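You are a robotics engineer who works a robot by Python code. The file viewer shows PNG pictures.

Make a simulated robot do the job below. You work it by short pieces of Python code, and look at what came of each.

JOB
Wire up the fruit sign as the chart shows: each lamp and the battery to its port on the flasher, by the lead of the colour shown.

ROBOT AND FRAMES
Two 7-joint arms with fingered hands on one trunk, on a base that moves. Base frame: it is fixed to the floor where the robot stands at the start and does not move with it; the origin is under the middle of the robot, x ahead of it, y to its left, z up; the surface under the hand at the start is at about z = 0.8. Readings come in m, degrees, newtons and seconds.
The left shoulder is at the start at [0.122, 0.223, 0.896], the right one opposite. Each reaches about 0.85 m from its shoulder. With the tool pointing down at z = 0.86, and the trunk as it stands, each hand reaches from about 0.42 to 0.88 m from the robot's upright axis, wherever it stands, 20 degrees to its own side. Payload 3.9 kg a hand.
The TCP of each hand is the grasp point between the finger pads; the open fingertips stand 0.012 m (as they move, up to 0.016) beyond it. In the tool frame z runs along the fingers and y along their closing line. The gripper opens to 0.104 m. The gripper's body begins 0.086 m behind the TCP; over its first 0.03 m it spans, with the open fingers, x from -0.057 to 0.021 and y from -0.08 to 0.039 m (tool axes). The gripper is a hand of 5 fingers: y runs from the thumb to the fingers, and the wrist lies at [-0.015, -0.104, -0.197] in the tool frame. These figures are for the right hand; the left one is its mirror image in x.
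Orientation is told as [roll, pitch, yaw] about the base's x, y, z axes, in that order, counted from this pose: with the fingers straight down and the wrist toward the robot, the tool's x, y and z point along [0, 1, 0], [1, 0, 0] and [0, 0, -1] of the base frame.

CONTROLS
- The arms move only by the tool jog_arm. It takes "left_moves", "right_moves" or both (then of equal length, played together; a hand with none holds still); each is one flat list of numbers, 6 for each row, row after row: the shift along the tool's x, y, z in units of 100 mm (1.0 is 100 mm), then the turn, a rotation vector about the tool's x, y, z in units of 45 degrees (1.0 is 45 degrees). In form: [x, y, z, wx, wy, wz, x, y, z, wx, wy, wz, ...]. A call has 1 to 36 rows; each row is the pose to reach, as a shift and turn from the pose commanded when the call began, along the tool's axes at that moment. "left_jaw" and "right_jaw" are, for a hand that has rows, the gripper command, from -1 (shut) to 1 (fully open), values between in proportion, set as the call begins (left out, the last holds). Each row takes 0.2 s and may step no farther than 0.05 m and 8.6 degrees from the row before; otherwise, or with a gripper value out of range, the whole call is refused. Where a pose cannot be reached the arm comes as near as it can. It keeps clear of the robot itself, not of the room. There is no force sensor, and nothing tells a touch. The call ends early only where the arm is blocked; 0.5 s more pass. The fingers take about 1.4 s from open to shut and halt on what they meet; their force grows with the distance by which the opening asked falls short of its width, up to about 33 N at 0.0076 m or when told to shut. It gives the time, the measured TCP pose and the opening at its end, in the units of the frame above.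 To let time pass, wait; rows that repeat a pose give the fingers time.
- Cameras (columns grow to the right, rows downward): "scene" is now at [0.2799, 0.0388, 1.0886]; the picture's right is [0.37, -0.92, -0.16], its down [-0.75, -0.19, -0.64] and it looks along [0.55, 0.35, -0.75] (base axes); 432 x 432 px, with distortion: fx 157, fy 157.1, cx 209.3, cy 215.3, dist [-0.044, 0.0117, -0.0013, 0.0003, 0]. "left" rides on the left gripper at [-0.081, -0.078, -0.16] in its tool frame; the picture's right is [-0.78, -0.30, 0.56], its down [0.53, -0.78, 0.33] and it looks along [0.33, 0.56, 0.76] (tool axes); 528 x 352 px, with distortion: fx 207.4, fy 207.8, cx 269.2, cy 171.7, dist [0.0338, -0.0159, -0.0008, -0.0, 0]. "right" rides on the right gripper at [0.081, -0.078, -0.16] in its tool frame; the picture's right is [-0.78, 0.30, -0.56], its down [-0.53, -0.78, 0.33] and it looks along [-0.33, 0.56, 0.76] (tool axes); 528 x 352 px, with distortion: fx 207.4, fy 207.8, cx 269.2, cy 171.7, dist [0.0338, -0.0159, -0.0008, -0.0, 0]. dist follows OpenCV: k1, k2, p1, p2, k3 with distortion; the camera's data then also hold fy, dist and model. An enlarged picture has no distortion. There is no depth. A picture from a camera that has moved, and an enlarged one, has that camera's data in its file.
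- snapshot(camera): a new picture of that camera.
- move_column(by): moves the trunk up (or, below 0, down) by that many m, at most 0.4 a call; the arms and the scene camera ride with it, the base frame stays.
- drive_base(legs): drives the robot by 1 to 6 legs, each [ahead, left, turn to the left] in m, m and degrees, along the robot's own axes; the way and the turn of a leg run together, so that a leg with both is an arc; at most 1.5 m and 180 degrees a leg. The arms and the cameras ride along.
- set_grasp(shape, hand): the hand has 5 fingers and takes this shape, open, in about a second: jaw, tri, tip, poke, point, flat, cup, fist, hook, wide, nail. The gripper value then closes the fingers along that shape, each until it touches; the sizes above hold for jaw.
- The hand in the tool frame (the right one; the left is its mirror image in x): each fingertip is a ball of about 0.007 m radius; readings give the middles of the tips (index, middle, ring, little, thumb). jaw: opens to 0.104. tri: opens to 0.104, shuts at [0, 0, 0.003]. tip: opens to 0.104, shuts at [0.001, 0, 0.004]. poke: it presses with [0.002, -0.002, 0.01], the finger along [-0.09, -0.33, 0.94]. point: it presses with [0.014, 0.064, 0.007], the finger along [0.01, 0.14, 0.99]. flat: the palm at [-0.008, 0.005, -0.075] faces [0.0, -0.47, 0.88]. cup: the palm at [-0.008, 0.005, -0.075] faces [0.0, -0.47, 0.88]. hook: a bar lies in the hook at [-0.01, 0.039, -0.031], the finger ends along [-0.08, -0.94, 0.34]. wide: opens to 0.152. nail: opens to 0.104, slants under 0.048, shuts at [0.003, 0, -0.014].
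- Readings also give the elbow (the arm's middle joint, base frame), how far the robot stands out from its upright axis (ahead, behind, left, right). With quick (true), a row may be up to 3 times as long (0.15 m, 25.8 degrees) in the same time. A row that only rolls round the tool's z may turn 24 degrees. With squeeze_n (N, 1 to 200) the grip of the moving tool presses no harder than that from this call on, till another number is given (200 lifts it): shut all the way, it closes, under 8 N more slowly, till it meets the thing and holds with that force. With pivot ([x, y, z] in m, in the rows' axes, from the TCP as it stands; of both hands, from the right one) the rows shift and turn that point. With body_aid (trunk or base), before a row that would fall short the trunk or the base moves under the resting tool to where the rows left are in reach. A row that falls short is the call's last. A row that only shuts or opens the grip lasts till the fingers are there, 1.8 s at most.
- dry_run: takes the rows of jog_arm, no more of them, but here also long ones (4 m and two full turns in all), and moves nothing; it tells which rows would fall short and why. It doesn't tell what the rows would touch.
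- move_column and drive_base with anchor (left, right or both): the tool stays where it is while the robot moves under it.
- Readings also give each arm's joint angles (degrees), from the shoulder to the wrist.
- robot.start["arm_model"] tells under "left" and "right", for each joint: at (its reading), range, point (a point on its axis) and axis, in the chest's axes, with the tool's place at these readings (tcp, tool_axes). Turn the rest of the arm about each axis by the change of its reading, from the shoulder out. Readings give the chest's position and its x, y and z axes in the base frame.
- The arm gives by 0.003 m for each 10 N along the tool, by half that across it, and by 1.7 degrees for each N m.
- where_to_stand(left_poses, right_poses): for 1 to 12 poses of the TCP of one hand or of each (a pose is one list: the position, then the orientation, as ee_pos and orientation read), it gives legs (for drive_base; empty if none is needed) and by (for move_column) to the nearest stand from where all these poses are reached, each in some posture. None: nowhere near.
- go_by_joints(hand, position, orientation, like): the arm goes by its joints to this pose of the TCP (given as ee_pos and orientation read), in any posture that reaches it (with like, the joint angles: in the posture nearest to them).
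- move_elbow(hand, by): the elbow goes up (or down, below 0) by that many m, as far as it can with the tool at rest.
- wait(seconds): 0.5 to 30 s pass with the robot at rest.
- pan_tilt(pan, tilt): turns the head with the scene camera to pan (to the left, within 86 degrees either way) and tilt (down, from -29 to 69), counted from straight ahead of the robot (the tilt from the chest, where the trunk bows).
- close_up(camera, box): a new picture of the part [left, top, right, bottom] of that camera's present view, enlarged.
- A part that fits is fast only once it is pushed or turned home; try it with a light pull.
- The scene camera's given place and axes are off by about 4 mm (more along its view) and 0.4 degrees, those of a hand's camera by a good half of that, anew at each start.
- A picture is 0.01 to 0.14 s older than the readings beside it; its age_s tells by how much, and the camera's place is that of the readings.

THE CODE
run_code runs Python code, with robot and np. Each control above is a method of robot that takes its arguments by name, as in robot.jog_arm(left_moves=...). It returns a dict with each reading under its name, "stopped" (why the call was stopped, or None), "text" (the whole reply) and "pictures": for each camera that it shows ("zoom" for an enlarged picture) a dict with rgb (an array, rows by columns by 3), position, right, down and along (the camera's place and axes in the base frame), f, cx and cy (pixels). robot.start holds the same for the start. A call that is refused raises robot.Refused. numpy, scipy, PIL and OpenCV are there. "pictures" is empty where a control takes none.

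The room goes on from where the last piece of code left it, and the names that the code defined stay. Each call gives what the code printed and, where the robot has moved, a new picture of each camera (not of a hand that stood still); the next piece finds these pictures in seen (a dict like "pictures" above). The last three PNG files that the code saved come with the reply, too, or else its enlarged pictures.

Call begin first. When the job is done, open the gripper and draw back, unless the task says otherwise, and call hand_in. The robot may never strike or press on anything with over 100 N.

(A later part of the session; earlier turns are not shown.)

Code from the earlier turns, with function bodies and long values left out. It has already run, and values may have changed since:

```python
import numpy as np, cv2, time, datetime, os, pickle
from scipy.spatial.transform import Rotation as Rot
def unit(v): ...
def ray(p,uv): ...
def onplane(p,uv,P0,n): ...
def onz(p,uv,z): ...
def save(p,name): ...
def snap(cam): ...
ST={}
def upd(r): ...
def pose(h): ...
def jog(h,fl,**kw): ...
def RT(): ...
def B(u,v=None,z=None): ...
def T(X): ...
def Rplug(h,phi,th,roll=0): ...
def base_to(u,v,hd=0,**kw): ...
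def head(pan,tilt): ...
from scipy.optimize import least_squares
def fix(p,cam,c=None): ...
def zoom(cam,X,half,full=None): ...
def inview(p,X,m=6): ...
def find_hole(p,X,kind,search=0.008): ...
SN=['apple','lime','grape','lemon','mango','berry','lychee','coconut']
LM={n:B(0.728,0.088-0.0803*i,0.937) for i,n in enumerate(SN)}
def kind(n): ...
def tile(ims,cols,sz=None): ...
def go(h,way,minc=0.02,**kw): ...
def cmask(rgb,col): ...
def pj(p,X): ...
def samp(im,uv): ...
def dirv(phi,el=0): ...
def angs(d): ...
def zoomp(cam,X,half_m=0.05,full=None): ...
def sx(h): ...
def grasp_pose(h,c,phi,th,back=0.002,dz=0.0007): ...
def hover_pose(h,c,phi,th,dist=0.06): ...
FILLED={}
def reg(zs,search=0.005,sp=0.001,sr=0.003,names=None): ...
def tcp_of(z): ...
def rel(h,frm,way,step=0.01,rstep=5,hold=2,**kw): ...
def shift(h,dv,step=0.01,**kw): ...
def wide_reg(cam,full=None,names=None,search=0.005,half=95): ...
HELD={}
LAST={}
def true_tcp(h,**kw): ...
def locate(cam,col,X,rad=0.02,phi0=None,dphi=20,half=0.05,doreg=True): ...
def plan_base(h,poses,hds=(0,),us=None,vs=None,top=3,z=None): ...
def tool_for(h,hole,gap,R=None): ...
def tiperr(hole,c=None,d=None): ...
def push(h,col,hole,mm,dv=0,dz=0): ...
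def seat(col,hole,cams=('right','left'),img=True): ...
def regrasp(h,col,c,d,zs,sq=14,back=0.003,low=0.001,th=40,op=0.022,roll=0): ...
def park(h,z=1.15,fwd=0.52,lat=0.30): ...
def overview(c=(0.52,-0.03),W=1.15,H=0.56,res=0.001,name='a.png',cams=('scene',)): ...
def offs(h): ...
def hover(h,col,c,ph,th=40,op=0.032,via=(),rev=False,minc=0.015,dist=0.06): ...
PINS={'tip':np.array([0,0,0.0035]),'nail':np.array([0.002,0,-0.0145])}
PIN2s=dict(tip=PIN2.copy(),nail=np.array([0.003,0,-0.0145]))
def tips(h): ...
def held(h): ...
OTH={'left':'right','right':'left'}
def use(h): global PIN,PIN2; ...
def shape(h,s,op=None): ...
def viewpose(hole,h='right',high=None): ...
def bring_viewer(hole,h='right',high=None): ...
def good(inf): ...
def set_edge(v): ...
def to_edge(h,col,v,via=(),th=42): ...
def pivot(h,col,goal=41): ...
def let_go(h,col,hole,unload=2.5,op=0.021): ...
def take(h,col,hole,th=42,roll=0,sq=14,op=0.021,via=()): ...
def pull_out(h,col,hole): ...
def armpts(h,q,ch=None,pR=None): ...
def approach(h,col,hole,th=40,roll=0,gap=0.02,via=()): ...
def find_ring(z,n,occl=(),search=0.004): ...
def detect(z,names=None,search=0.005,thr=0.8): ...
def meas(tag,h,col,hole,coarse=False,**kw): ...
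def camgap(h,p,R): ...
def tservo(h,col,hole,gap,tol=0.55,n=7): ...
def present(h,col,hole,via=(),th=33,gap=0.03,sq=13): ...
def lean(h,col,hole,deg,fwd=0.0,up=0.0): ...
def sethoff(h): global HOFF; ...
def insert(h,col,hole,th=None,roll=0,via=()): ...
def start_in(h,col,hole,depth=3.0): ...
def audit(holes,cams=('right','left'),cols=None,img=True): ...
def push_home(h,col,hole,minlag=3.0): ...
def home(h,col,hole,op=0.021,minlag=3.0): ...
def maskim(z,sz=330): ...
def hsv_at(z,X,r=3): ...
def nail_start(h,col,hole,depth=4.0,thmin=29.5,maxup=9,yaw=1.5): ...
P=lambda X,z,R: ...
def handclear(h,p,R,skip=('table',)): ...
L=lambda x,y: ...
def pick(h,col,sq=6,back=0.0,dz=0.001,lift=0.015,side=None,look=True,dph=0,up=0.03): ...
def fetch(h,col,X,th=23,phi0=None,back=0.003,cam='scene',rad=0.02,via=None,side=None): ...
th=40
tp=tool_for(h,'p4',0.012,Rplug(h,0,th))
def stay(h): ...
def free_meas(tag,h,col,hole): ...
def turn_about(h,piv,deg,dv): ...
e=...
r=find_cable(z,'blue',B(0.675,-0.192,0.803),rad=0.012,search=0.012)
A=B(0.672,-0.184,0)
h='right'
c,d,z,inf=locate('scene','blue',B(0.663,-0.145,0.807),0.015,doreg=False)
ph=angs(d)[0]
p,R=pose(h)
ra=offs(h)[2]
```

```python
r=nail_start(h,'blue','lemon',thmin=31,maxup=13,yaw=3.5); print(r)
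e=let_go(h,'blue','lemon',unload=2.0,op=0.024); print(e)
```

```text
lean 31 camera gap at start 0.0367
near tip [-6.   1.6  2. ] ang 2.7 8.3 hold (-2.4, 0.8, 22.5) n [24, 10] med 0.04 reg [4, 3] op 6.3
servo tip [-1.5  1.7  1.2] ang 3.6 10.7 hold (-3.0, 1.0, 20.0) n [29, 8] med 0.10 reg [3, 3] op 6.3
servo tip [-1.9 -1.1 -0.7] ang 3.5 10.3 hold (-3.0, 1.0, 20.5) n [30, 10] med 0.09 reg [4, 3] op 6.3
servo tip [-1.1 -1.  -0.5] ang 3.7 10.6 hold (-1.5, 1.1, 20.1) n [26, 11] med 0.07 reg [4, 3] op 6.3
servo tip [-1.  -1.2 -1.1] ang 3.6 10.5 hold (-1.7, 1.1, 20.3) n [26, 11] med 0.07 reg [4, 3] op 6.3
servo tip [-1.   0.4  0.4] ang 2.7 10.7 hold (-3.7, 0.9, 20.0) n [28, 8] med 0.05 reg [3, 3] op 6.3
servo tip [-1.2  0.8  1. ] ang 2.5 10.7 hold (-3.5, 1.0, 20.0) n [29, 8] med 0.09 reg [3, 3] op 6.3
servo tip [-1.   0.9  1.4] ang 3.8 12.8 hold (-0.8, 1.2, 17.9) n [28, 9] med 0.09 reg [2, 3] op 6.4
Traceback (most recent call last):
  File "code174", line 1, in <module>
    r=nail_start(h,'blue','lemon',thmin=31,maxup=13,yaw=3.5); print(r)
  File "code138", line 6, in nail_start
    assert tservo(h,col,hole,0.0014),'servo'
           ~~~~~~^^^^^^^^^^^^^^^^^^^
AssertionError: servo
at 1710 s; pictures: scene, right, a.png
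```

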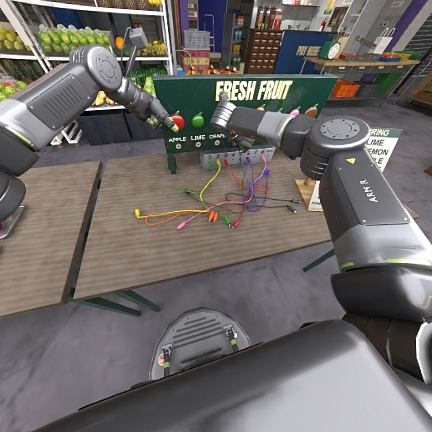

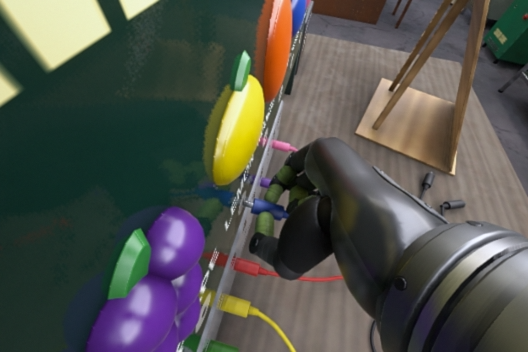

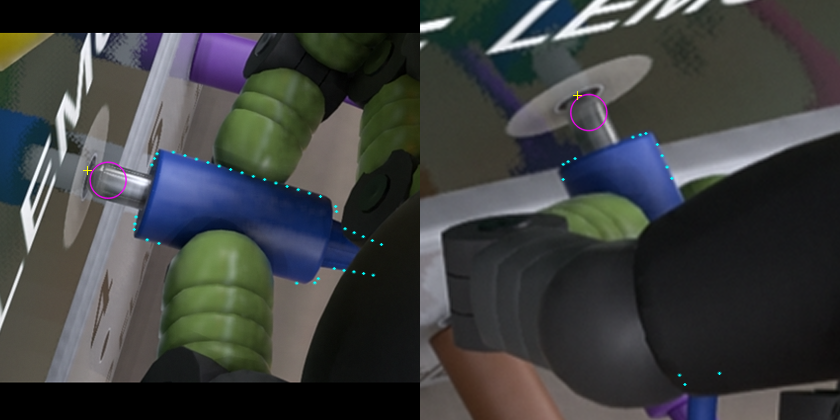

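```python
for i in LAST['infs']: print(i.get('names'),i.get('rms'),T(i['t'])*1000,T(np.degrees(Rot.from_matrix(i['R']).as_rotvec())))
for k in range(2):
    meas('again',h,'blue','lemon')
    for i in LAST['infs']: print('   ',i.get('names'),i.get('rms'))
print({k:T(v).round(4) for k,v in LM.items()})
ims=[]
for cam in ('right','left'):
    w=wide_reg(cam); ims.append(w['rgb'])
save(tile(ims,2),'b.png')
```

```text
['lemon', 'lemon'] 0.43 [-0.1316  0.3067 -0.3152] [ 0.0399  0.0164 -0.0007]
['lemon', 'mango', 'lemon'] 0.16 [0.4775 0.3779 0.2629] [-0.1182 -0.0923  0.2031]
again tip [-1.   0.9  1.6] ang 3.8 13.9 hold (-1.0, 1.2, 16.8) n [30, 9] med 0.14 reg [2, 3] op 6.4
    ['lemon', 'lemon'] 0.41
    ['lemon', 'mango', 'lemon'] 0.07
again tip [-1.   1.   1.5] ang 3.9 13.2 hold (-0.9, 1.2, 17.5) n [30, 9] med 0.11 reg [2, 3] op 6.4
    ['lemon', 'lemon'] 0.39
    ['lemon', 'mango', 'lemon'] 0.08
{'apple': array([0.7311, 0.0899, 0.9353]), 'lime': array([0.7311, 0.0078, 0.9353]), 'grape': array([ 0.7311, -0.0742,  0.9353]), 'lemon': array([ 0.7311, -0.1562,  0.9353]), 'mango': array([ 0.7311, -0.2382,  0.9353]), 'berry': array([ 0.7311, -0.3202,  0.9353]), 'lychee': array([ 0.7311, -0.4022,  0.9353]), 'coconut': array([ 0.7311, -0.4841,  0.9353]), 'p1': array([ 0.7311, -0.0452,  0.8451]), 'p2': array([ 0.7311, -0.0832,  0.8451]), 'p3': array([ 0.7311, -0.1212,  0.8451]), 'p4': array([ 0.731 , -0.1592,  0.8452]), 'p5': array([ 0.731 , -0.1972,  0.8452]), 'p6': array([ 0.7311, -0.2353,  0.8452]), 'p7': array([ 0.731 , -0.2732,  0.8452]), 'p8': array([ 0.731 , -0.3112,  0.8452]), 'p9': array([ 0.731 , -0.3492,  0.8452]), 'batt': array([ 0.7313, -0.6571,  0.8452]), 'anv': array([ 0.7311, -0.1212,  0.8607]), 'edge': array([ 0.731 , -0.156 ,  0.9075])}
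at 1710 s; pictures: a.png, b.png
```

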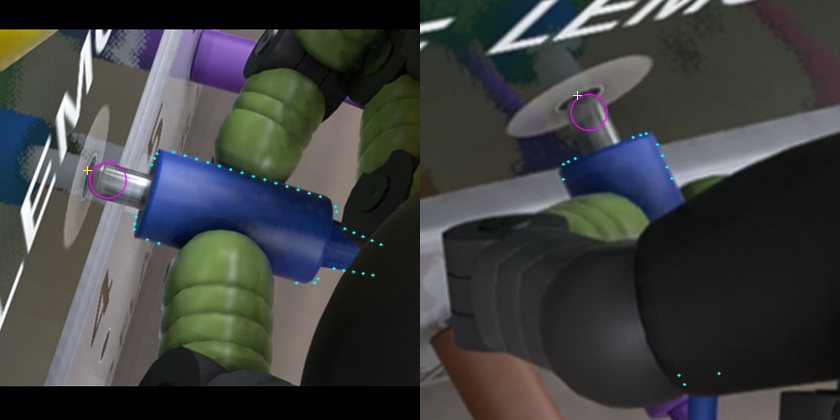

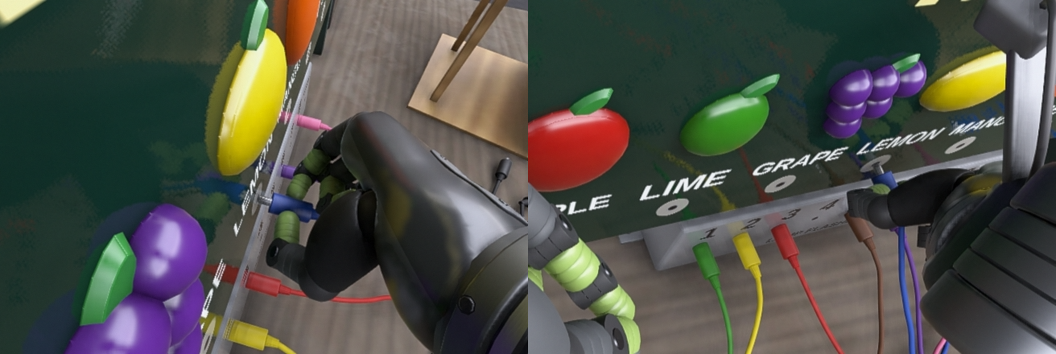

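```python
full=snap('left'); w=wide_reg('left',full); ims=[]
for n in ('apple','lime','grape','lemon','mango','berry','p4'):
    if not inview(w,LM[n],2): print(n,'out'); continue
    uv,sc,im=find_hole(w,LM[n],kind(n),0.012); X=onplane(w,uv,LM[n],dirv(0)); print(n,round(sc,2),(T(X-LM[n])*1000).round(1),round(abs(unit(LM[n]-w['position'])@dirv(0)),2)); ims.append(im)
save(tile(ims,6,(170,170)),'a.png'); print(FILLED, w['f'],w['cx'],w['cy'])
```

```text
apple 0.49 [-0.   4.5  9.2] 0.4
lime 0.91 [-0.  -1.9 -5.5] 0.37
grape 0.9 [ 0.  -3.4 -5.6] 0.33
lemon 0.75 [ 0.  -4.7 -5.1] 0.29
mango 0.91 [-0.  -6.5 -5.8] 0.26
berry 0.43 [-0.   9.6 -1.2] 0.23
p4 0.95 [-0.  -5.  -7.6] 0.25
{'p6': 'purple', 'p3': 'red', 'anv': 1, 'tmp': 1, 'edge': 1, 'p1': 'green', 'p2': 'yellow', 'p8': 'pink', 'p5': 'brown'} 528.6 74.4 228.8
at 1710 s; pictures: a.png
```

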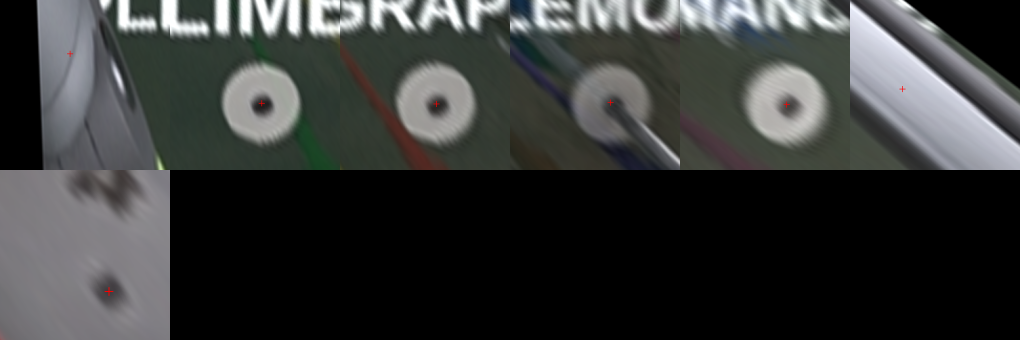

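```python
_reg1=reg if '_reg1' not in globals() else _reg1
def reg(zs,search=0.005,sp=0.001,sr=0.003,names=None):
    z1,i1=_reg1(zs,0.011,sp*1.5,sr*1.5,names)
    if i1['n']==0: return z1,i1
    obs=[(z,n,uv) for z,zc in zip(zs,z1) for n,uv,sc in detect(zc,names,0.003)]
    if not obs: return z1,i1
    o0=np.array(zs[0]['position']); rs=[ray(z,uv) for z,n,uv in obs]; O=np.array([r[0] for r in rs]);D=np.array([r[1] for r in rs]);X=np.array([LM[n] if n in LM else TXT[n][0] for z,n,uv in obs])
    def res(x):
        d=Rot.from_rotvec(x[3:]).apply(D); w=X-(O+x[:3]); return w-d*(w*d).sum(1)[:,None]
    s=least_squares(lambda x:np.r_[res(x).ravel()/0.0001,x[:3]/sp,x[3:]/sr],np.zeros(6),x_scale=0.001,loss='soft_l1',f_scale=2.5); x=s.x; Rr=Rot.from_rotvec(x[3:]).as_matrix(); out=[]
    for z in zs:
        q=dict(z); q.update(position=z['position']+x[:3],right=Rr@z['right'],down=Rr@z['down'],along=Rr@z['along']); out.append(q)
    return out,dict(n=len(obs),names=[o[1] for o in obs],t=x[:3],R=Rr,o=o0,rms=round(float(np.sqrt((res(x)**2).sum(1).mean()))*1000,2))
TXT={}
for k in range(2):
    meas('again',h,'blue','lemon')
    for i in LAST['infs']: print('   ',i.get('names'),i.get('rms'))
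```

```text
again tip [-0.6 -0.   0.2] ang 2.8 11.3 hold (-1.6, 1.2, 19.4) n [29, 9] med 0.08 reg [3, 8] op 6.4
    ['lemon', 'lemon', 'mango'] 0.27
    ['lemon', 'mango', 'p4', 'lime', 'grape', 'lemon', 'mango', 'p4'] 0.27
again tip [-0.7  0.2  0.4] ang 3.0 11.3 hold (-1.6, 1.1, 19.5) n [27, 8] med 0.09 reg [4, 8] op 6.4
    ['lemon', 'lemon', 'mango', 'berry'] 0.15
    ['lemon', 'mango', 'p4', 'lime', 'grape', 'lemon', 'mango', 'p4'] 0.28
at 1710 s; pictures: a.png
```

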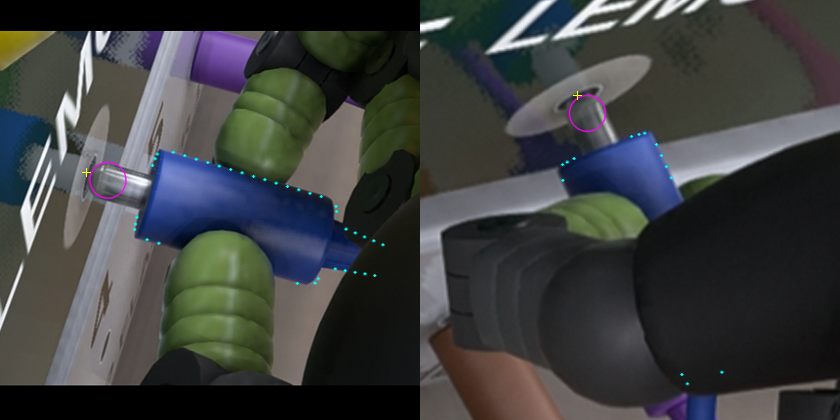

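```python
def nail_push(h,col,hole,depth=4.0):
    e=tiperr(hole); tot=0
    for i in range(9):
        yw,pit=angs(LAST['d']); cv,cz=(-0.5*e[1],-0.5*e[2]) if e[0]<0.8 else (np.radians(yw)*5,np.radians(pit)*6)
        e=push(h,col,hole,1.7,cv,cz); tot+=1.7
        if e[0]>depth or offs(h)[0]<-7.0 or offs(h)[1]<-2.5 or (tot>5 and e[0]<0.8) or (hole not in('apple','batt') and camgap(h,*LAST['cur'])<0.0205): break
    print('camera gap',round(camgap(h,*LAST['cur']),4)); return e[0]>3.4
def take(h,col,hole,th=42,roll=0,sq=14,op=0.021,via=(),low=0.0003,back=0.0035):
    R=Rplug(h,0,th,roll); g=LM[hole]-dirv(0)*0.024-R@PIN2s['tip']
    if ST[h+'_shape']!='tip' or via:
        go(h,list(via)+[(LM[hole]+B(-0.08,0.0,0.07),R)],step=0.02,minc=0.0); shape(h,'tip',op)
    use(h); bring_viewer(hole,h); go(h,[(g+B(-0.025,0.01*sx(h)[0],0.034),R)],step=0.015,minc=0.0); upd(robot.wait(seconds=0.5))
    c,d,zs,inf=seat(col,hole,cams=(h,OTH[h])); e=tiperr(hole,c,d); assert inf['med']<0.2 and sum(inf['n'])>35 and e[0]>2.5 and abs(angs(d)[1])<16,'seat'
    regrasp(h,col,c,d,zs,sq=sq,th=th,op=op,roll=roll,low=low,back=back); meas('held',h,col,hole,coarse=False)
r=nail_push(h,'blue','lemon'); print(r); assert r
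e=let_go(h,'blue','lemon',unload=2.0,op=0.024); print(e); assert e[0]>2.5
take(h,'blue','lemon')
```

```text
push 1.7 tip [-0.  -0.1  0.3] ang 4.1 13.4 hold (-2.4, 0.9, 17.3) n [30, 9] med 0.09 reg [4, 8] op 6.4
push 1.7 tip [0.9 0.6 0.8] ang 3.5 12.7 hold (-1.2, 0.9, 18.2) n [29, 11] med 0.13 reg [2, 8] op 6.4
push 1.7 tip [1.7 0.7 1. ] ang 8.2 11.6 hold (-0.9, 1.5, 18.9) n [31, 11] med 0.17 reg [1, 8] op 6.8
push 1.7 tip [2.4 0.5 0.8] ang 1.1 7.6 hold (-1.8, -0.1, 23.1) n [26, 8] med 0.06 reg [1, 8] op 6.2
push 1.7 tip [3.  1.5 2.2] ang 3.3 8.2 hold (-2.2, -0.2, 22.4) n [23, 9] med 0.10 reg [2, 8] op 5.9
push 1.7 tip [4.1 0.6 1.1] ang 2.4 5.4 hold (-2.1, -0.3, 25.4) n [25, 8] med 0.09 reg [2, 8] op 5.9
camera gap 0.0234
True
seat lemon blue tip [4.  0.4 0.7] ang 1.7 4.9 {'n': [50, 15], 'med': 0.074, 'sc': [0.8, 0.22]}
[4.0275 0.3714 0.6983]
seat lemon blue tip [ 4.3 -0.  -0. ] ang 1.5 5.0 {'n': [46, 50], 'med': 0.092, 'sc': [0.73, 0.79]}
regrasp err [-0.1845 -0.188   0.4643] 4
held tip [4.1 0.3 0.4] ang 3.9 4.4 hold (0.6, 3.3, 37.3) n [30, 13] med 0.10 reg [5, 10] op 7.1
at 1735 s; pictures: scene, right, left, a.png
```

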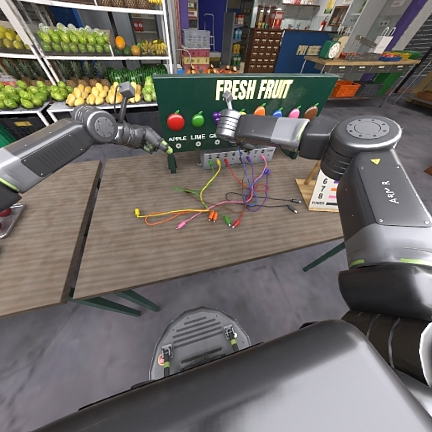

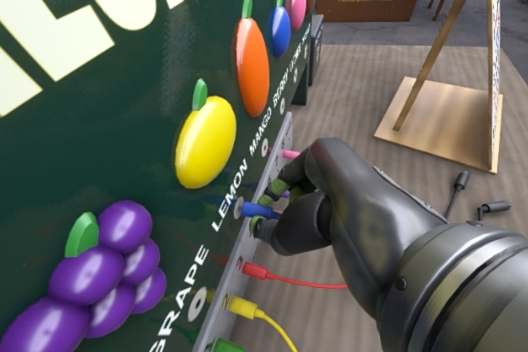

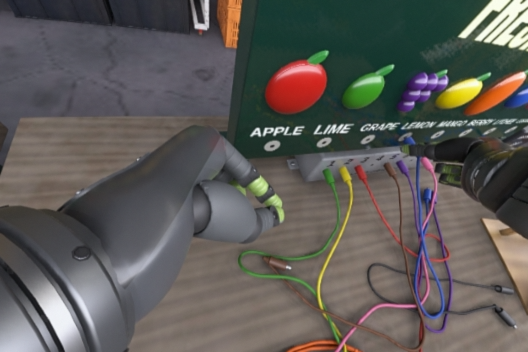

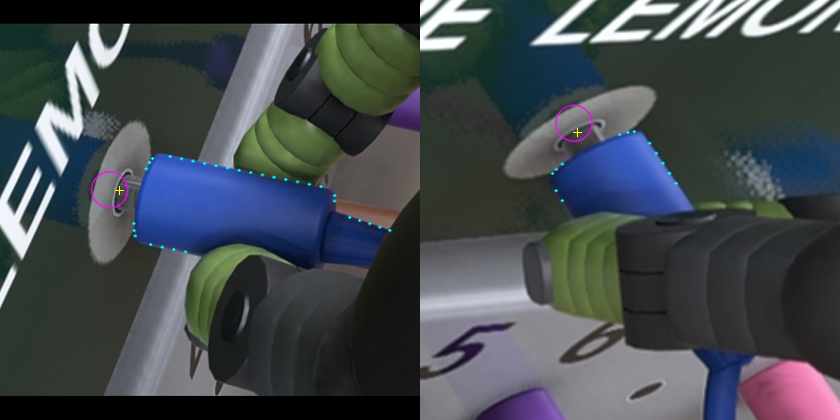

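```python
def reseat(h,col,hole,goal=1.9,sq=14):
    o=offs(h); 
    if abs(o[0]-goal)<0.9: return
    cur=LAST['cur']; jog(h,[0]*6*4,jaw=0.019/0.052-1); dv=B(0,0,(o[0]-goal)/1000)+cur[1][:,1]*HELD[h][0][1]*0.5; shift(h,dv,0.002); jog(h,[0]*6*8,jaw=-1,squeeze_n=sq)
    HELD[h]=(HELD[h][0]-cur[1].T@dv,HELD[h][1]); meas('reseat',h,col,hole)
reseat(h,'blue','lemon')
pull_out(h,'blue','lemon')
th=40; tp=tool_for(h,'p4',0.012,Rplug(h,0,th)); p,R=pose(h)
go(h,[(p+B(-0.02,0,0),R),(tp[0]+B(-0.025,0,0.06),tp[1])],step=0.015,rstep=4,minc=0.005); print(held(h))
bring_viewer('p4',h); approach(h,'blue','p4',th=th,gap=0.012)
```

```text
reseat tip [4.  0.2 0.1] ang 5.3 0.3 hold (4.3, 3.2, 41.4) n [36, 15] med 0.09 reg [6, 10] op 9.3
Traceback (most recent call last):
  File "code179", line 7, in <module>
    pull_out(h,'blue','lemon')
    ~~~~~~~~^^^^^^^^^^^^^^^^^^
AssertionError
at 1742 s; pictures: scene, right, a.png
```

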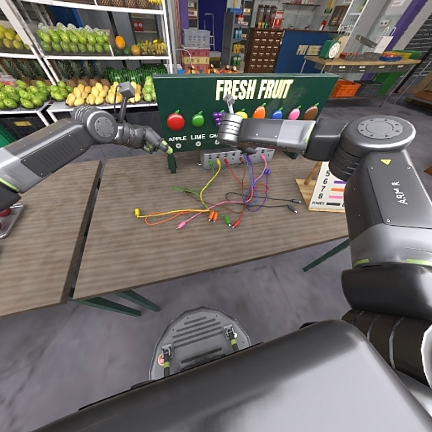

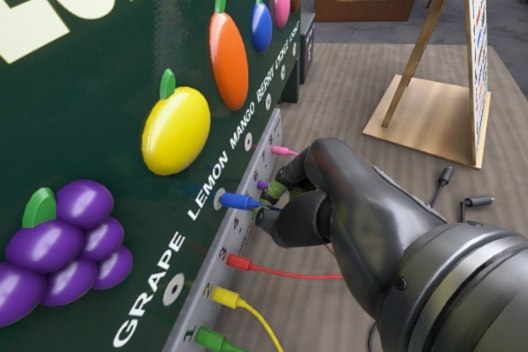

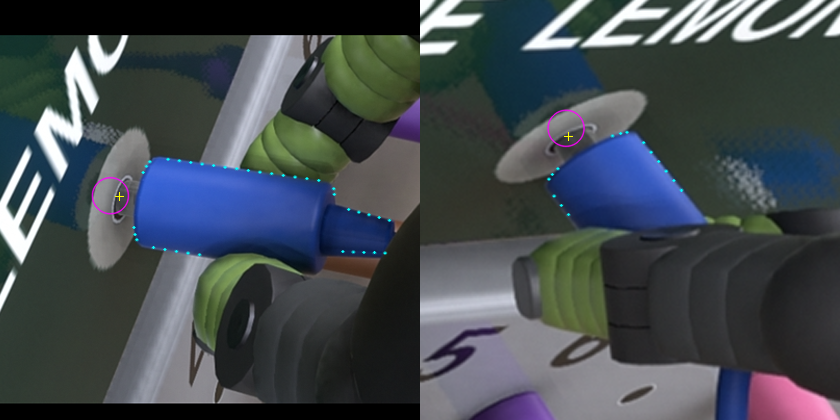

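```python
jog(h,[0]*6*5,jaw=0.022/0.052-1); shift(h,B(-0.002,0,0.025),0.005)
def take2(h,col,hole,lo=0.4,hi=3.1,**kw):
    low=kw.pop('low',0.0007)
    for k in range(4):
        take(h,col,hole,low=low,**kw); o=offs(h); kw['via']=()
        if lo<=o[0]<=hi and held(h): return o
        low+=(1.8-o[0])*0.0004; print('again with',low); jog(h,[0]*6*4,jaw=0.021/0.052-1); shift(h,B(-0.003,0,0.022),0.006)
    raise RuntimeError('pinch depth')
print(take2(h,'blue','lemon'))
```

```text
seat lemon blue tip [ 8.7 -2.2  0.8] ang -14.0 5.0 {'n': [0, 0], 'med': 9, 'sc': [0.0, 0.0]}
Traceback (most recent call last):
  File "code180", line 9, in <module>
    print(take2(h,'blue','lemon'))
          ~~~~~^^^^^^^^^^^^^^^^^^
  File "code180", line 5, in take2
    take(h,col,hole,low=low,**kw); o=offs(h); kw['via']=()
    ~~~~^^^^^^^^^^^^^^^^^^^^^^^^^
  File "code178", line 13, in take
    c,d,zs,inf=seat(col,hole,cams=(h,OTH[h])); e=tiperr(hole,c,d); assert inf['med']<0.2 and sum(inf['n'])>35 and e[0]>2.5 and abs(angs(d)[1])<16,'seat'
                                                                          ^^^^^^^^^^^^^^^^^^^^^^^^^^^^^^^^^^^^^^^^^^^^^^^^^^^^^^^^^^^^^^^^^^^^^^^
AssertionError: seat
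at 1748 s; pictures: scene, right, a.png
```

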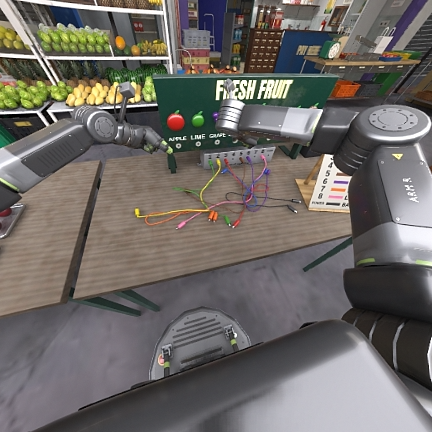

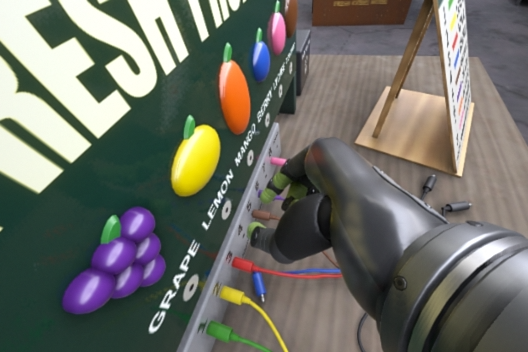

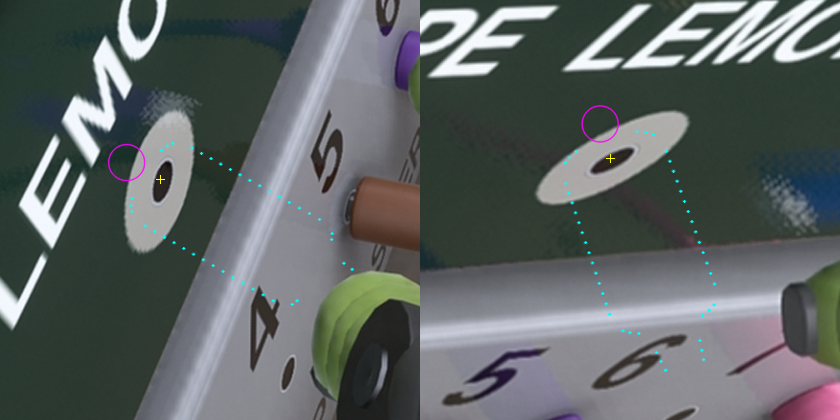

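```python
shift(h,B(-0.04,0,0.03),0.02); park('right'); park('left',z=1.17)
base_to(-0.02,-0.15,0); head(0,40)
overview(c=(0.60,-0.17),W=0.5,H=0.34,res=0.0005)
full=snap('scene'); zs=[zoom('scene',[B(0.731,v+a,z) for a in(-0.07,0.07) for z in (0.82,0.975)],36,full) for v in np.arange(0.09,-0.55,-0.1)]
zs,inf=reg(zs); print(inf['names'],inf['rms'])
def face_ortho(zs,v0=0.14,v1=-0.54,z0=0.80,z1=0.99,res=0.0002):
    V,Z=np.meshgrid(np.arange(v0,v1,-res),np.arange(z1,z0,-res)); X=np.stack([0*V+0.731,V,Z],-1)@RT().T; out=np.zeros(V.shape+(3,),np.uint8); best=np.zeros(V.shape)-1e9
    for z in zs:
        uv=pj(z,X).astype(np.float32); H,W=z['rgb'].shape[:2]; m=np.minimum(np.minimum(uv[...,0],W-1-uv[...,0]),np.minimum(uv[...,1],H-1-uv[...,1])); sc=np.where(m>2,-np.abs(uv[...,0]-W/2),-1e9)
        im=cv2.remap(z['rgb'],uv[...,0],uv[...,1],cv2.INTER_CUBIC); k=sc>best; out[k]=im[k]; best[k]=sc[k]
    return out
FO=face_ortho(zs); save(cv2.resize(FO,None,fx=0.4,fy=0.4,interpolation=cv2.INTER_AREA),'b.png')
```

```text
['apple', 'lime', 'apple', 'lime', 'grape', 'lime', 'grape', 'lemon', 'mango', 'p4', 'grape', 'lemon', 'mango', 'berry', 'p4', 'p7', 'p9', 'mango', 'berry', 'lychee', 'p7', 'p9', 'berry', 'lychee', 'coconut', 'p7', 'p9', 'lychee', 'coconut'] 0.13
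at 1761 s; pictures: scene, right, left, a.png, b.png
```

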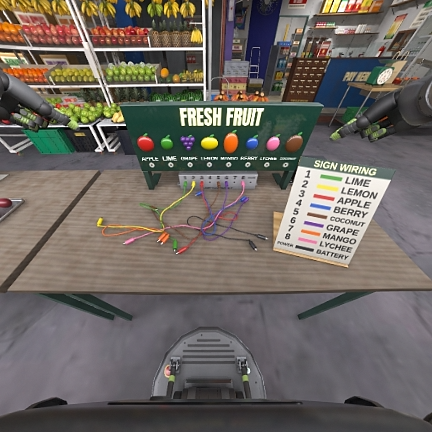

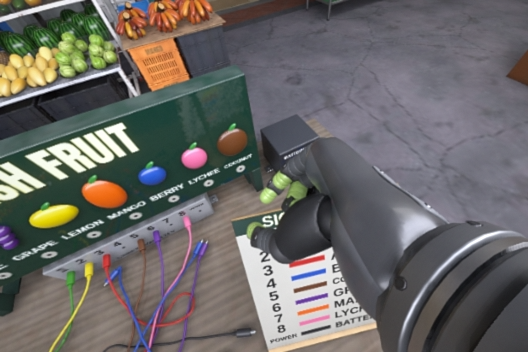

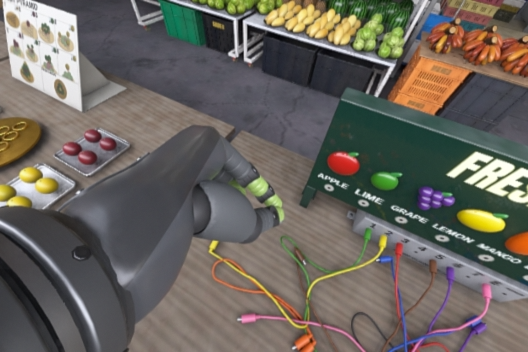

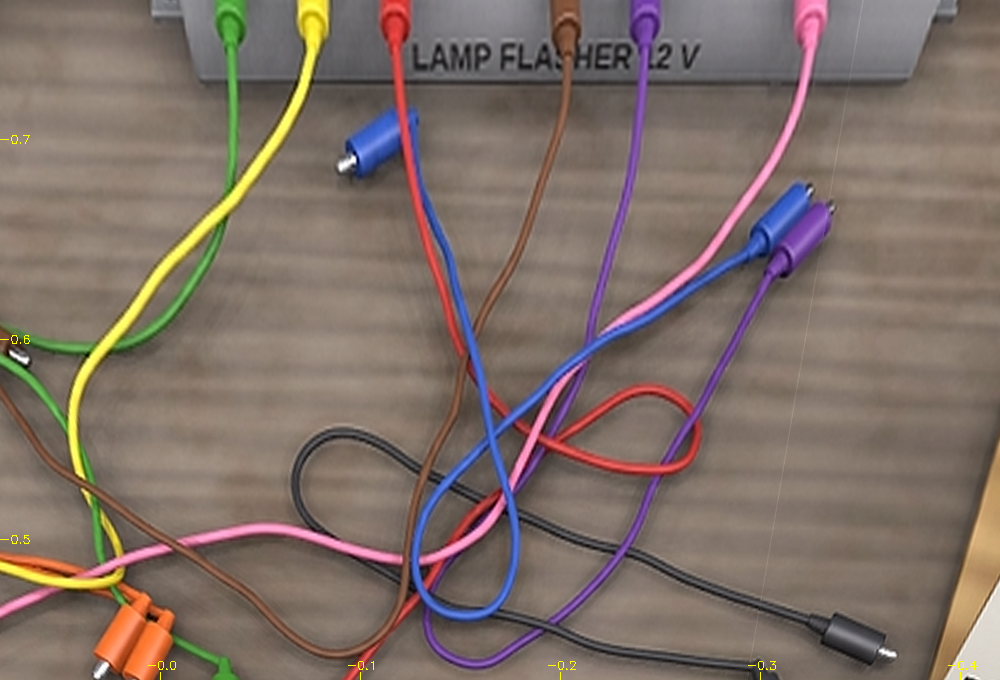

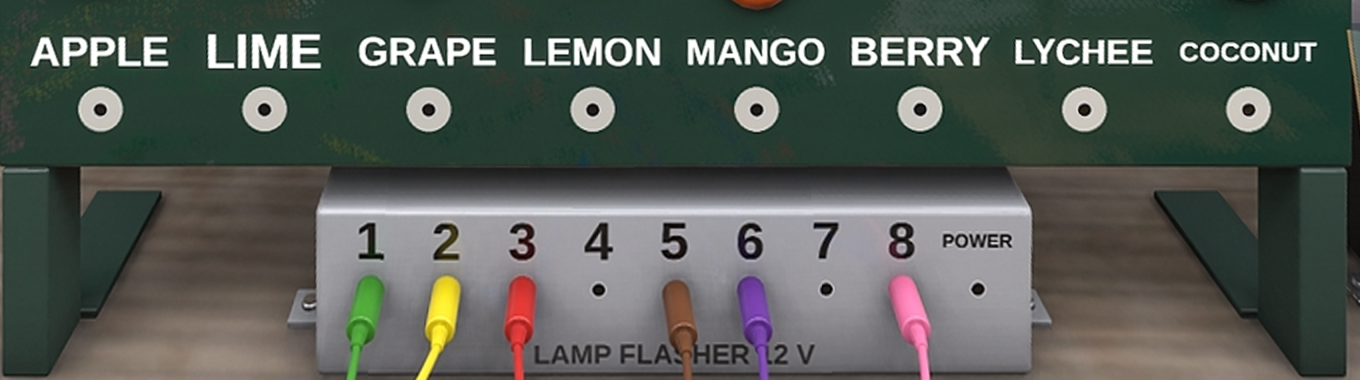

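```python
def mk_txt(n,v,z,hw,hh):
    g=FO.astype(np.float32).mean(2); x=int(round((0.14-v)/0.0002)); y=int(round((0.99-z)/0.0002)); a,b=int(hw/0.0004)*2,int(hh/0.0004)*2
    t=cv2.GaussianBlur(g,(0,0),1.2)[y-b:y+b+1:2,x-a:x+a+1:2].copy(); TXT[n]=[B(0.731,0.14-x*0.0002,0.99-y*0.0002),t,hw,hh]
for n in SN:
    v=T(LM[n])[1]; mk_txt(n+'L',v+0.017,0.9635,0.015,0.011); mk_txt(n+'R',v-0.017,0.9635,0.015,0.011)
for i in range(1,9): mk_txt('n%d'%i,T(LM['p%d'%i])[1],0.869,0.010,0.012)
mk_txt('pow',T(LM['p9'])[1],0.869,0.019,0.007)
def find_txt(z,n,search):
    X,t,hw,hh=TXT[n]; s=int(search/0.0004); a,b=t.shape[1]//2+s,t.shape[0]//2+s; e1,e2=B(0,-1,0),np.array([0,0,-1.])
    A,Bb=np.meshgrid(np.arange(-a,a+1)*0.0004,np.arange(-b,b+1)*0.0004); uv=pj(z,X+A[...,None]*e1+Bb[...,None]*e2).astype(np.float32)
    if 'gray' not in z: z['gray']=z['rgb'].astype(np.float32).mean(2)
    im=cv2.remap(z['gray'],uv[...,0],uv[...,1],cv2.INTER_LINEAR); m=cv2.matchTemplate(cv2.GaussianBlur(im,(0,0),1.5),cv2.GaussianBlur(t,(0,0),1.5),cv2.TM_CCOEFF_NORMED); _,sc,_,(x,y)=cv2.minMaxLoc(m)
    if not(0<x<m.shape[1]-1 and 0<y<m.shape[0]-1): return None
    dx=0.5*(m[y,x-1]-m[y,x+1])/(m[y,x-1]-2*m[y,x]+m[y,x+1]); dy=0.5*(m[y-1,x]-m[y+1,x])/(m[y-1,x]-2*m[y,x]+m[y+1,x])
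    return pj(z,X+(x+dx-s)*0.0004*e1+(y+dy-s)*0.0004*e2),sc
def detect_txt(z,search,thr=0.85,gmin=0.18):
    out=[]
    for n,(X,t,hw,hh) in TXT.items():
        if abs(unit(X-z['position'])@dirv(0))<gmin or not all(inview(z,X+B(0,a*hw,b*hh),1) for a in(-1,1) for b in(-1,1)): continue
        r=find_txt(z,n,search)
        if r and r[1]>thr: out.append((n,r[0],r[1]))
    return out
base_to(-0.02,0.08,0); head(-15,45); h='right'; shape(h,'tip'); jog(h,[0]*6*6,jaw=-1,squeeze_n=5); R=Rplug(h,35,32)
go(h,[(B(0.58,-0.18,1.0),R),P(B(0.655,-0.155,0),0.875,R)],minc=0.01); upd(robot.wait(seconds=0.5))
full=snap(h); z=zoomp(h,B(0.675,-0.13,0.81),0.07,full); w=wide_reg(h,full); (z,w),inf=reg([z,w]); print(inf['names'],inf['rms'])
for n,uv,sc in detect_txt(w,0.004): print(n,round(sc,2),(T(onplane(w,uv,TXT[n][0],dirv(0))-TXT[n][0])*1000).round(2),round(abs(unit(TXT[n][0]-w['position'])@dirv(0)),2))
zsn=zoomp('scene',B(0.675,-0.13,0.81),0.05)
save(tile([z['rgb'],zsn['rgb']],2),'a.png'); print(T(z['position']))
```

```text
['lemon', 'mango', 'berry', 'p4', 'p7', 'p9'] 0.02
lemonL 0.99 [0.   0.13 0.02] 0.79
lemonR 0.99 [0.   0.08 0.03] 0.75
mangoL 0.99 [-0.    0.13  0.05] 0.66
mangoR 0.99 [ 0.    0.09 -0.02] 0.6
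berryL 0.98 [-0.   -0.03 -0.17] 0.52
berryR 0.98 [-0.   -0.01 -0.13] 0.47
n3 0.99 [-0.    0.16  0.39] 0.57
n4 0.99 [0.   0.18 0.46] 0.56
n5 0.98 [0.   0.26 0.35] 0.54
n6 0.99 [0.   0.32 0.32] 0.5
n7 0.98 [-0.    0.22 -0.09] 0.47
n8 0.97 [0.   0.22 0.09] 0.43
pow 0.9 [-0.    0.25  0.02] 0.4
[ 0.5941 -0.1037  1.0632]
at 1771 s; pictures: scene, right, left, a.png
```

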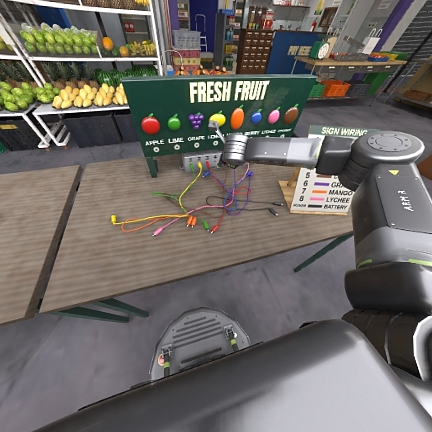

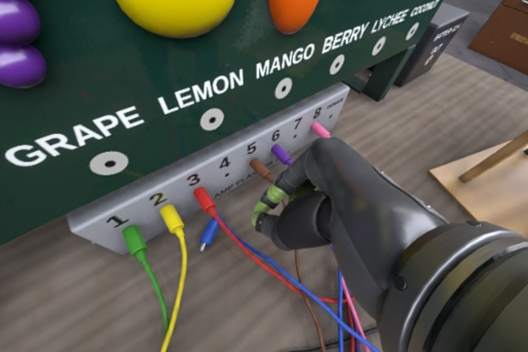

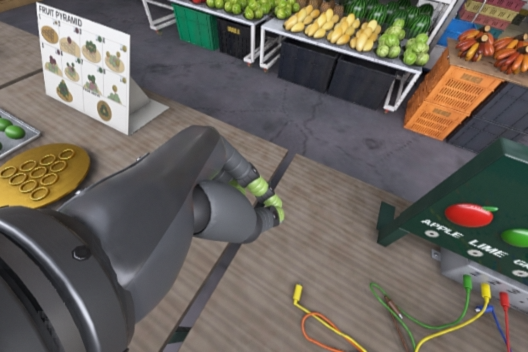

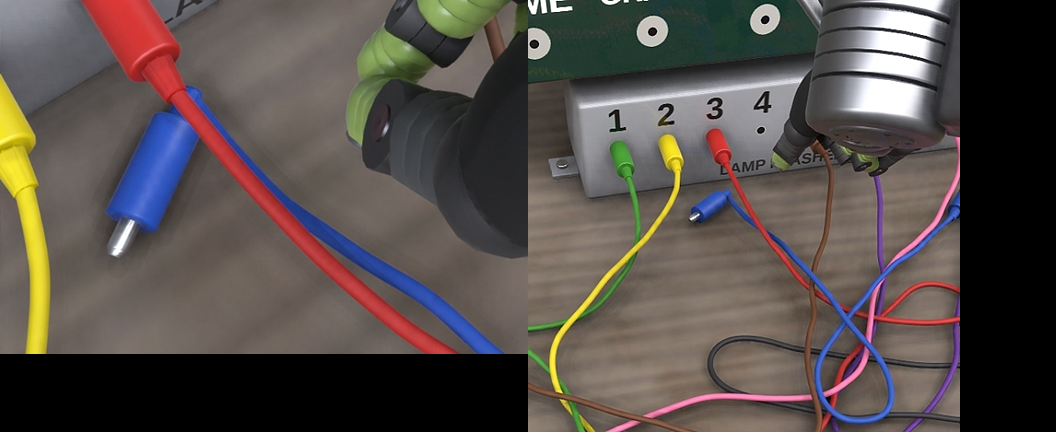

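```python
_det1=detect if '_det1' not in globals() else _det1
def detect(z,names=None,search=0.005,thr=0.8): return _det1(z,names,search,thr)+detect_txt(z,search)
def LMX(n): return LM[n] if n in LM else TXT[n][0]
def reg(zs,search=0.005,sp=0.001,sr=0.003,names=None):
    o0=np.array(zs[0]['position']); out=zs; info=dict(n=0)
    for srch in (0.011,0.003):
        obs=[(z,n,uv) for z,zc in zip(zs,out) for n,uv,sc in detect(zc,names,srch)]
        if not obs: return out,info
        rs=[ray(z,uv) for z,n,uv in obs]; O=np.array([r[0] for r in rs]);D=np.array([r[1] for r in rs]);X=np.array([LMX(n) for z,n,uv in obs]); W=np.array([1 if n in LM else 0.55 for z,n,uv in obs])[:,None]
        def res(x):
            d=Rot.from_rotvec(x[3:]).apply(D); w=X-(O+x[:3]); return w-d*(w*d).sum(1)[:,None]
        s=least_squares(lambda x:np.r_[(res(x)*W).ravel()/0.0001,x[:3]/sp,x[3:]/sr],np.zeros(6),x_scale=0.001,loss='soft_l1',f_scale=2.5); x=s.x; Rr=Rot.from_rotvec(x[3:]).as_matrix(); out=[]
        for z in zs:
            q=dict(z); q.update(position=z['position']+x[:3],right=Rr@z['right'],down=Rr@z['down'],along=Rr@z['along']); out.append(q)
        info=dict(n=len(obs),names=[o[1] for o in obs],t=x[:3],R=Rr,o=o0,rms=round(float(np.sqrt((res(x)**2).sum(1).mean()))*1000,2))
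    return out,info
def wide_reg(cam,full=None,names=None,search=0.005,half=95):
    full=full or snap(cam); f=fix(full,cam); key=lambda X:np.linalg.norm(X-f['position']-f['along']*0.2)
    Xs=sorted([LM[n] for n in LM if n not in FILLED and inview(f,LM[n],12)]+[t[0] for t in TXT.values() if inview(f,t[0],20)],key=key)[:16]
    if len(Xs)<2: return None
    return zoom(cam,Xs,44,full)
for px in [(200,100),(240,158),(290,213),(350,255)]: print(T(onz(z,px,0.8023)),T(onz(z,px,0.812)))
A=onz(z,(290,213),0.804); cur=tcp_of(z); R=Rplug(h,40,32)
rel(h,cur,[P(A+B(0,-0.018,0),0.85,R),P(A+B(0,-0.018,0),0.819,R),P(A+B(0,-0.001,0),0.818,R)],step=0.007)
z1=zoomp(h,A,0.05); cur,inf=true_tcp(h); print(inf['n'],inf['rms'],T(cur[0]+cur[1]@PINS['tip']),T(A))
rel(h,cur,[P(A,0.8082,R)],step=0.003)
z2=zoomp(h,A,0.05); save(tile([z1['rgb'],z2['rgb']],2),'a.png')
```

```text
[ 0.7072 -0.1285  0.8023] [ 0.703  -0.1276  0.812 ]
[ 0.6861 -0.1287  0.8023] [ 0.6827 -0.1278  0.812 ]
[ 0.6654 -0.1314  0.8023] [ 0.6628 -0.1303  0.812 ]
[ 0.647  -0.1379  0.8023] [ 0.645  -0.1366  0.812 ]
14 0.14 [ 0.6649 -0.1335  0.8181] [ 0.665  -0.1312  0.804 ]
at 1776 s; pictures: scene, right, a.png
```

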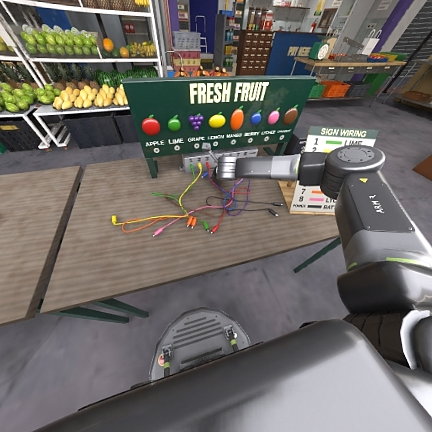

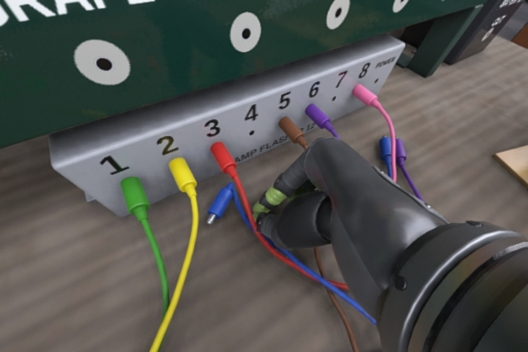

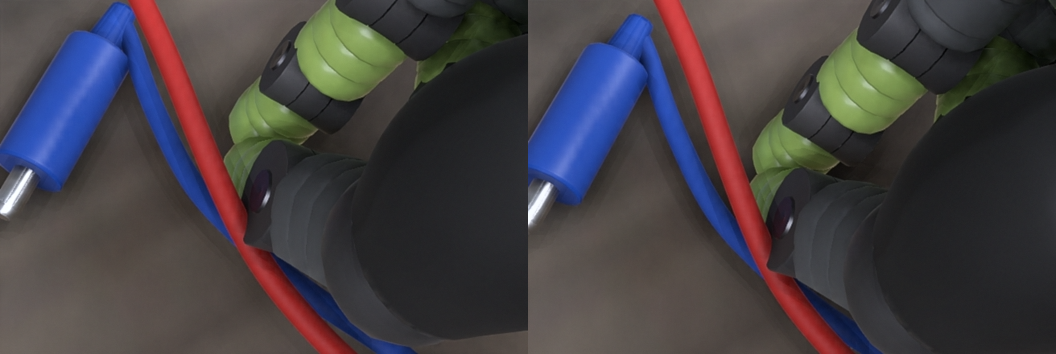

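```python
shift(h,B(-0.005,-0.012,0.004),0.005); shift(h,[0,0,0.06],0.015)
go(h,[(B(0.53,-0.30,0.90),Rplug(h,0,30))],minc=0.01); upd(robot.wait(seconds=0.5))
def regz(cam,X,half):
    full=snap(cam); z=zoomp(cam,X,half,full); w=wide_reg(cam,full); 
    if w is None: return z
    zz,inf=reg([z,w]); return zz[0] if inf['n']>=4 and inf['rms']<0.4 else z
def ridge(z,col):
    m=(cmask(z['rgb'],col)>0.5).astype(np.uint8); return cv2.GaussianBlur(cv2.distanceTransform(m,cv2.DIST_L2,3),(0,0),0.8)
def cable3(zs,col,X,phi,w=0.02,zr=(0.801,0.86),L=0.008):
    """where the lead crosses the upright plane through X that is square to direction phi"""
    D=[ridge(z,col) for z in zs]; best=(-1,)
    t=np.arange(-w,w,0.0005); hh=np.arange(zr[0],zr[1],0.0005); A,H=np.meshgrid(t,hh); G=np.array([X[0],X[1],0])+A[...,None]*dirv(phi+90)+H[...,None]*np.array([0,0,1.])
    S=np.ones(A.shape)
    for z,d in zip(zs,D):
        k=z['f']/((np.array(X)-z['position'])@z['along'])*0.0023; S*=np.minimum(samp(d,pj(z,G))/k,1.25)
    i=np.unravel_index(S.argmax(),S.shape); return G[i],float(S[i])
zs=[regz(cam,B(0.56,-0.17,0.81),0.13) for cam in('right','scene')]; print([T(z['position']) for z in zs])
for u,v in [(0.68,-0.13),(0.66,-0.135),(0.64,-0.143),(0.62,-0.15),(0.60,-0.155),(0.58,-0.16),(0.54,-0.17),(0.52,-0.176),(0.50,-0.178),(0.48,-0.175)]:
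    X,s=cable3(zs,'blue',B(u,v,0.81),0,w=0.016); print(T(X),round(s,2))
save(tile([z['rgb'] for z in zs],2),'a.png')
```

```text
[array([ 0.517 , -0.2236,  1.0851]), array([0.1171, 0.0522, 1.2755])]
[ 0.68  -0.146  0.801] 0.0
[ 0.66  -0.151  0.801] 0.0
[ 0.64  -0.159  0.801] 0.0
[ 0.62  -0.166  0.801] 0.0
[ 0.6   -0.171  0.801] 0.0
[ 0.58  -0.176  0.801] 0.0
[ 0.54  -0.186  0.801] 0.0
[ 0.52  -0.192  0.801] 0.0
[ 0.5   -0.194  0.801] 0.0
[ 0.48  -0.191  0.801] 0.0
at 1783 s; pictures: scene, right, a.png
```

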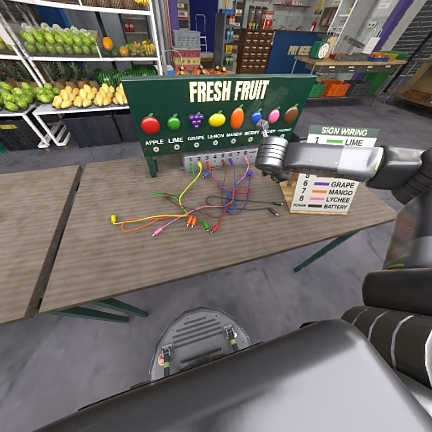

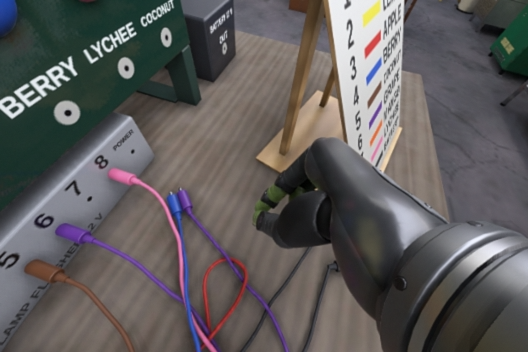

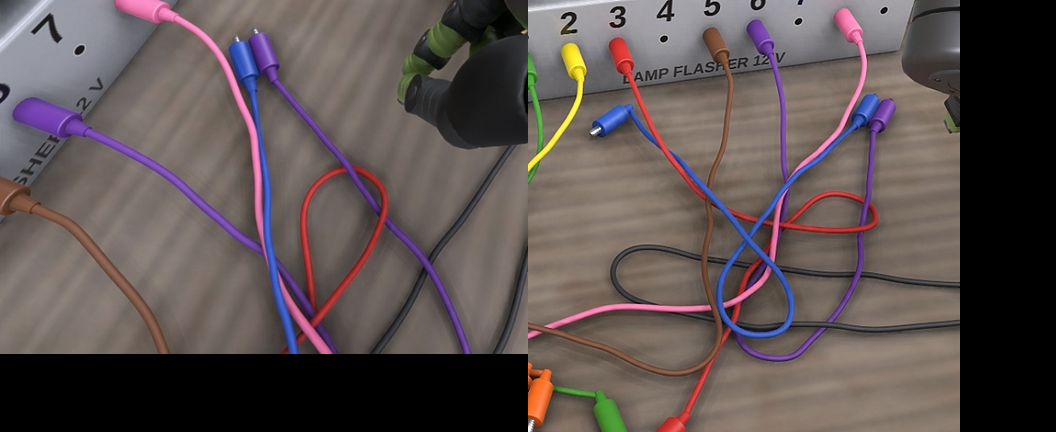

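```python
go(h,[(B(0.53,-0.22,0.93),Rplug(h,45,30))],minc=0.01)
go('left',[(B(0.52,0.20,1.03),Rplug('left',-100,50)),(B(0.56,0.06,0.93),Rplug('left',-110,60))],minc=0.01); upd(robot.wait(seconds=0.5))
zs=[regz(cam,B(0.57,-0.16,0.81),0.13) for cam in('right','left','scene')]; print([T(z['position']) for z in zs])
for u,v in [(0.68,-0.13),(0.66,-0.135),(0.64,-0.143),(0.62,-0.15),(0.60,-0.155),(0.58,-0.16),(0.54,-0.17),(0.52,-0.176),(0.50,-0.178),(0.48,-0.175)]:
    print([(T(X).round(4),round(s,2)) for X,s in (cable3(zz,'blue',B(u,v,0.81),0,w=0.016) for zz in (zs[:2],zs[1:]))])
save(tile([z['rgb'] for z in zs[:2]],2),'a.png')
```

```text
[array([ 0.4681, -0.1724,  1.1145]), array([0.5192, 0.1779, 1.0768]), array([0.1166, 0.0508, 1.2781])]
[(array([ 0.68  , -0.1245,  0.8105]), 0.78), (array([ 0.68  , -0.1145,  0.818 ]), 0.91)]
[(array([ 0.66 , -0.126,  0.814]), 0.64), (array([ 0.66  , -0.1265,  0.8135]), 0.59)]
[(array([ 0.64  , -0.1315,  0.817 ]), 0.59), (array([ 0.64  , -0.1275,  0.82  ]), 0.14)]
[(array([ 0.62  , -0.1395,  0.821 ]), 0.0), (array([ 0.62  , -0.143 ,  0.8185]), 0.01)]
[(array([ 0.6   , -0.143 ,  0.8215]), 0.63), (array([ 0.6   , -0.144 ,  0.8205]), 0.57)]
[(array([ 0.58 , -0.148,  0.822]), 0.69), (array([ 0.58  , -0.1495,  0.821 ]), 0.61)]
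[(array([ 0.54  , -0.1585,  0.822 ]), 1.18), (array([ 0.54  , -0.158 ,  0.8225]), 1.07)]
[(array([ 0.52  , -0.1635,  0.8205]), 0.91), (array([ 0.52  , -0.1645,  0.8195]), 0.71)]
[(array([ 0.5   , -0.1705,  0.819 ]), 0.72), (array([ 0.5   , -0.172 ,  0.8175]), 0.77)]
[(array([ 0.48 , -0.191,  0.801]), 0.0), (array([ 0.48  , -0.173 ,  0.8165]), 0.6)]
at 1790 s; pictures: scene, right, left, a.png
```

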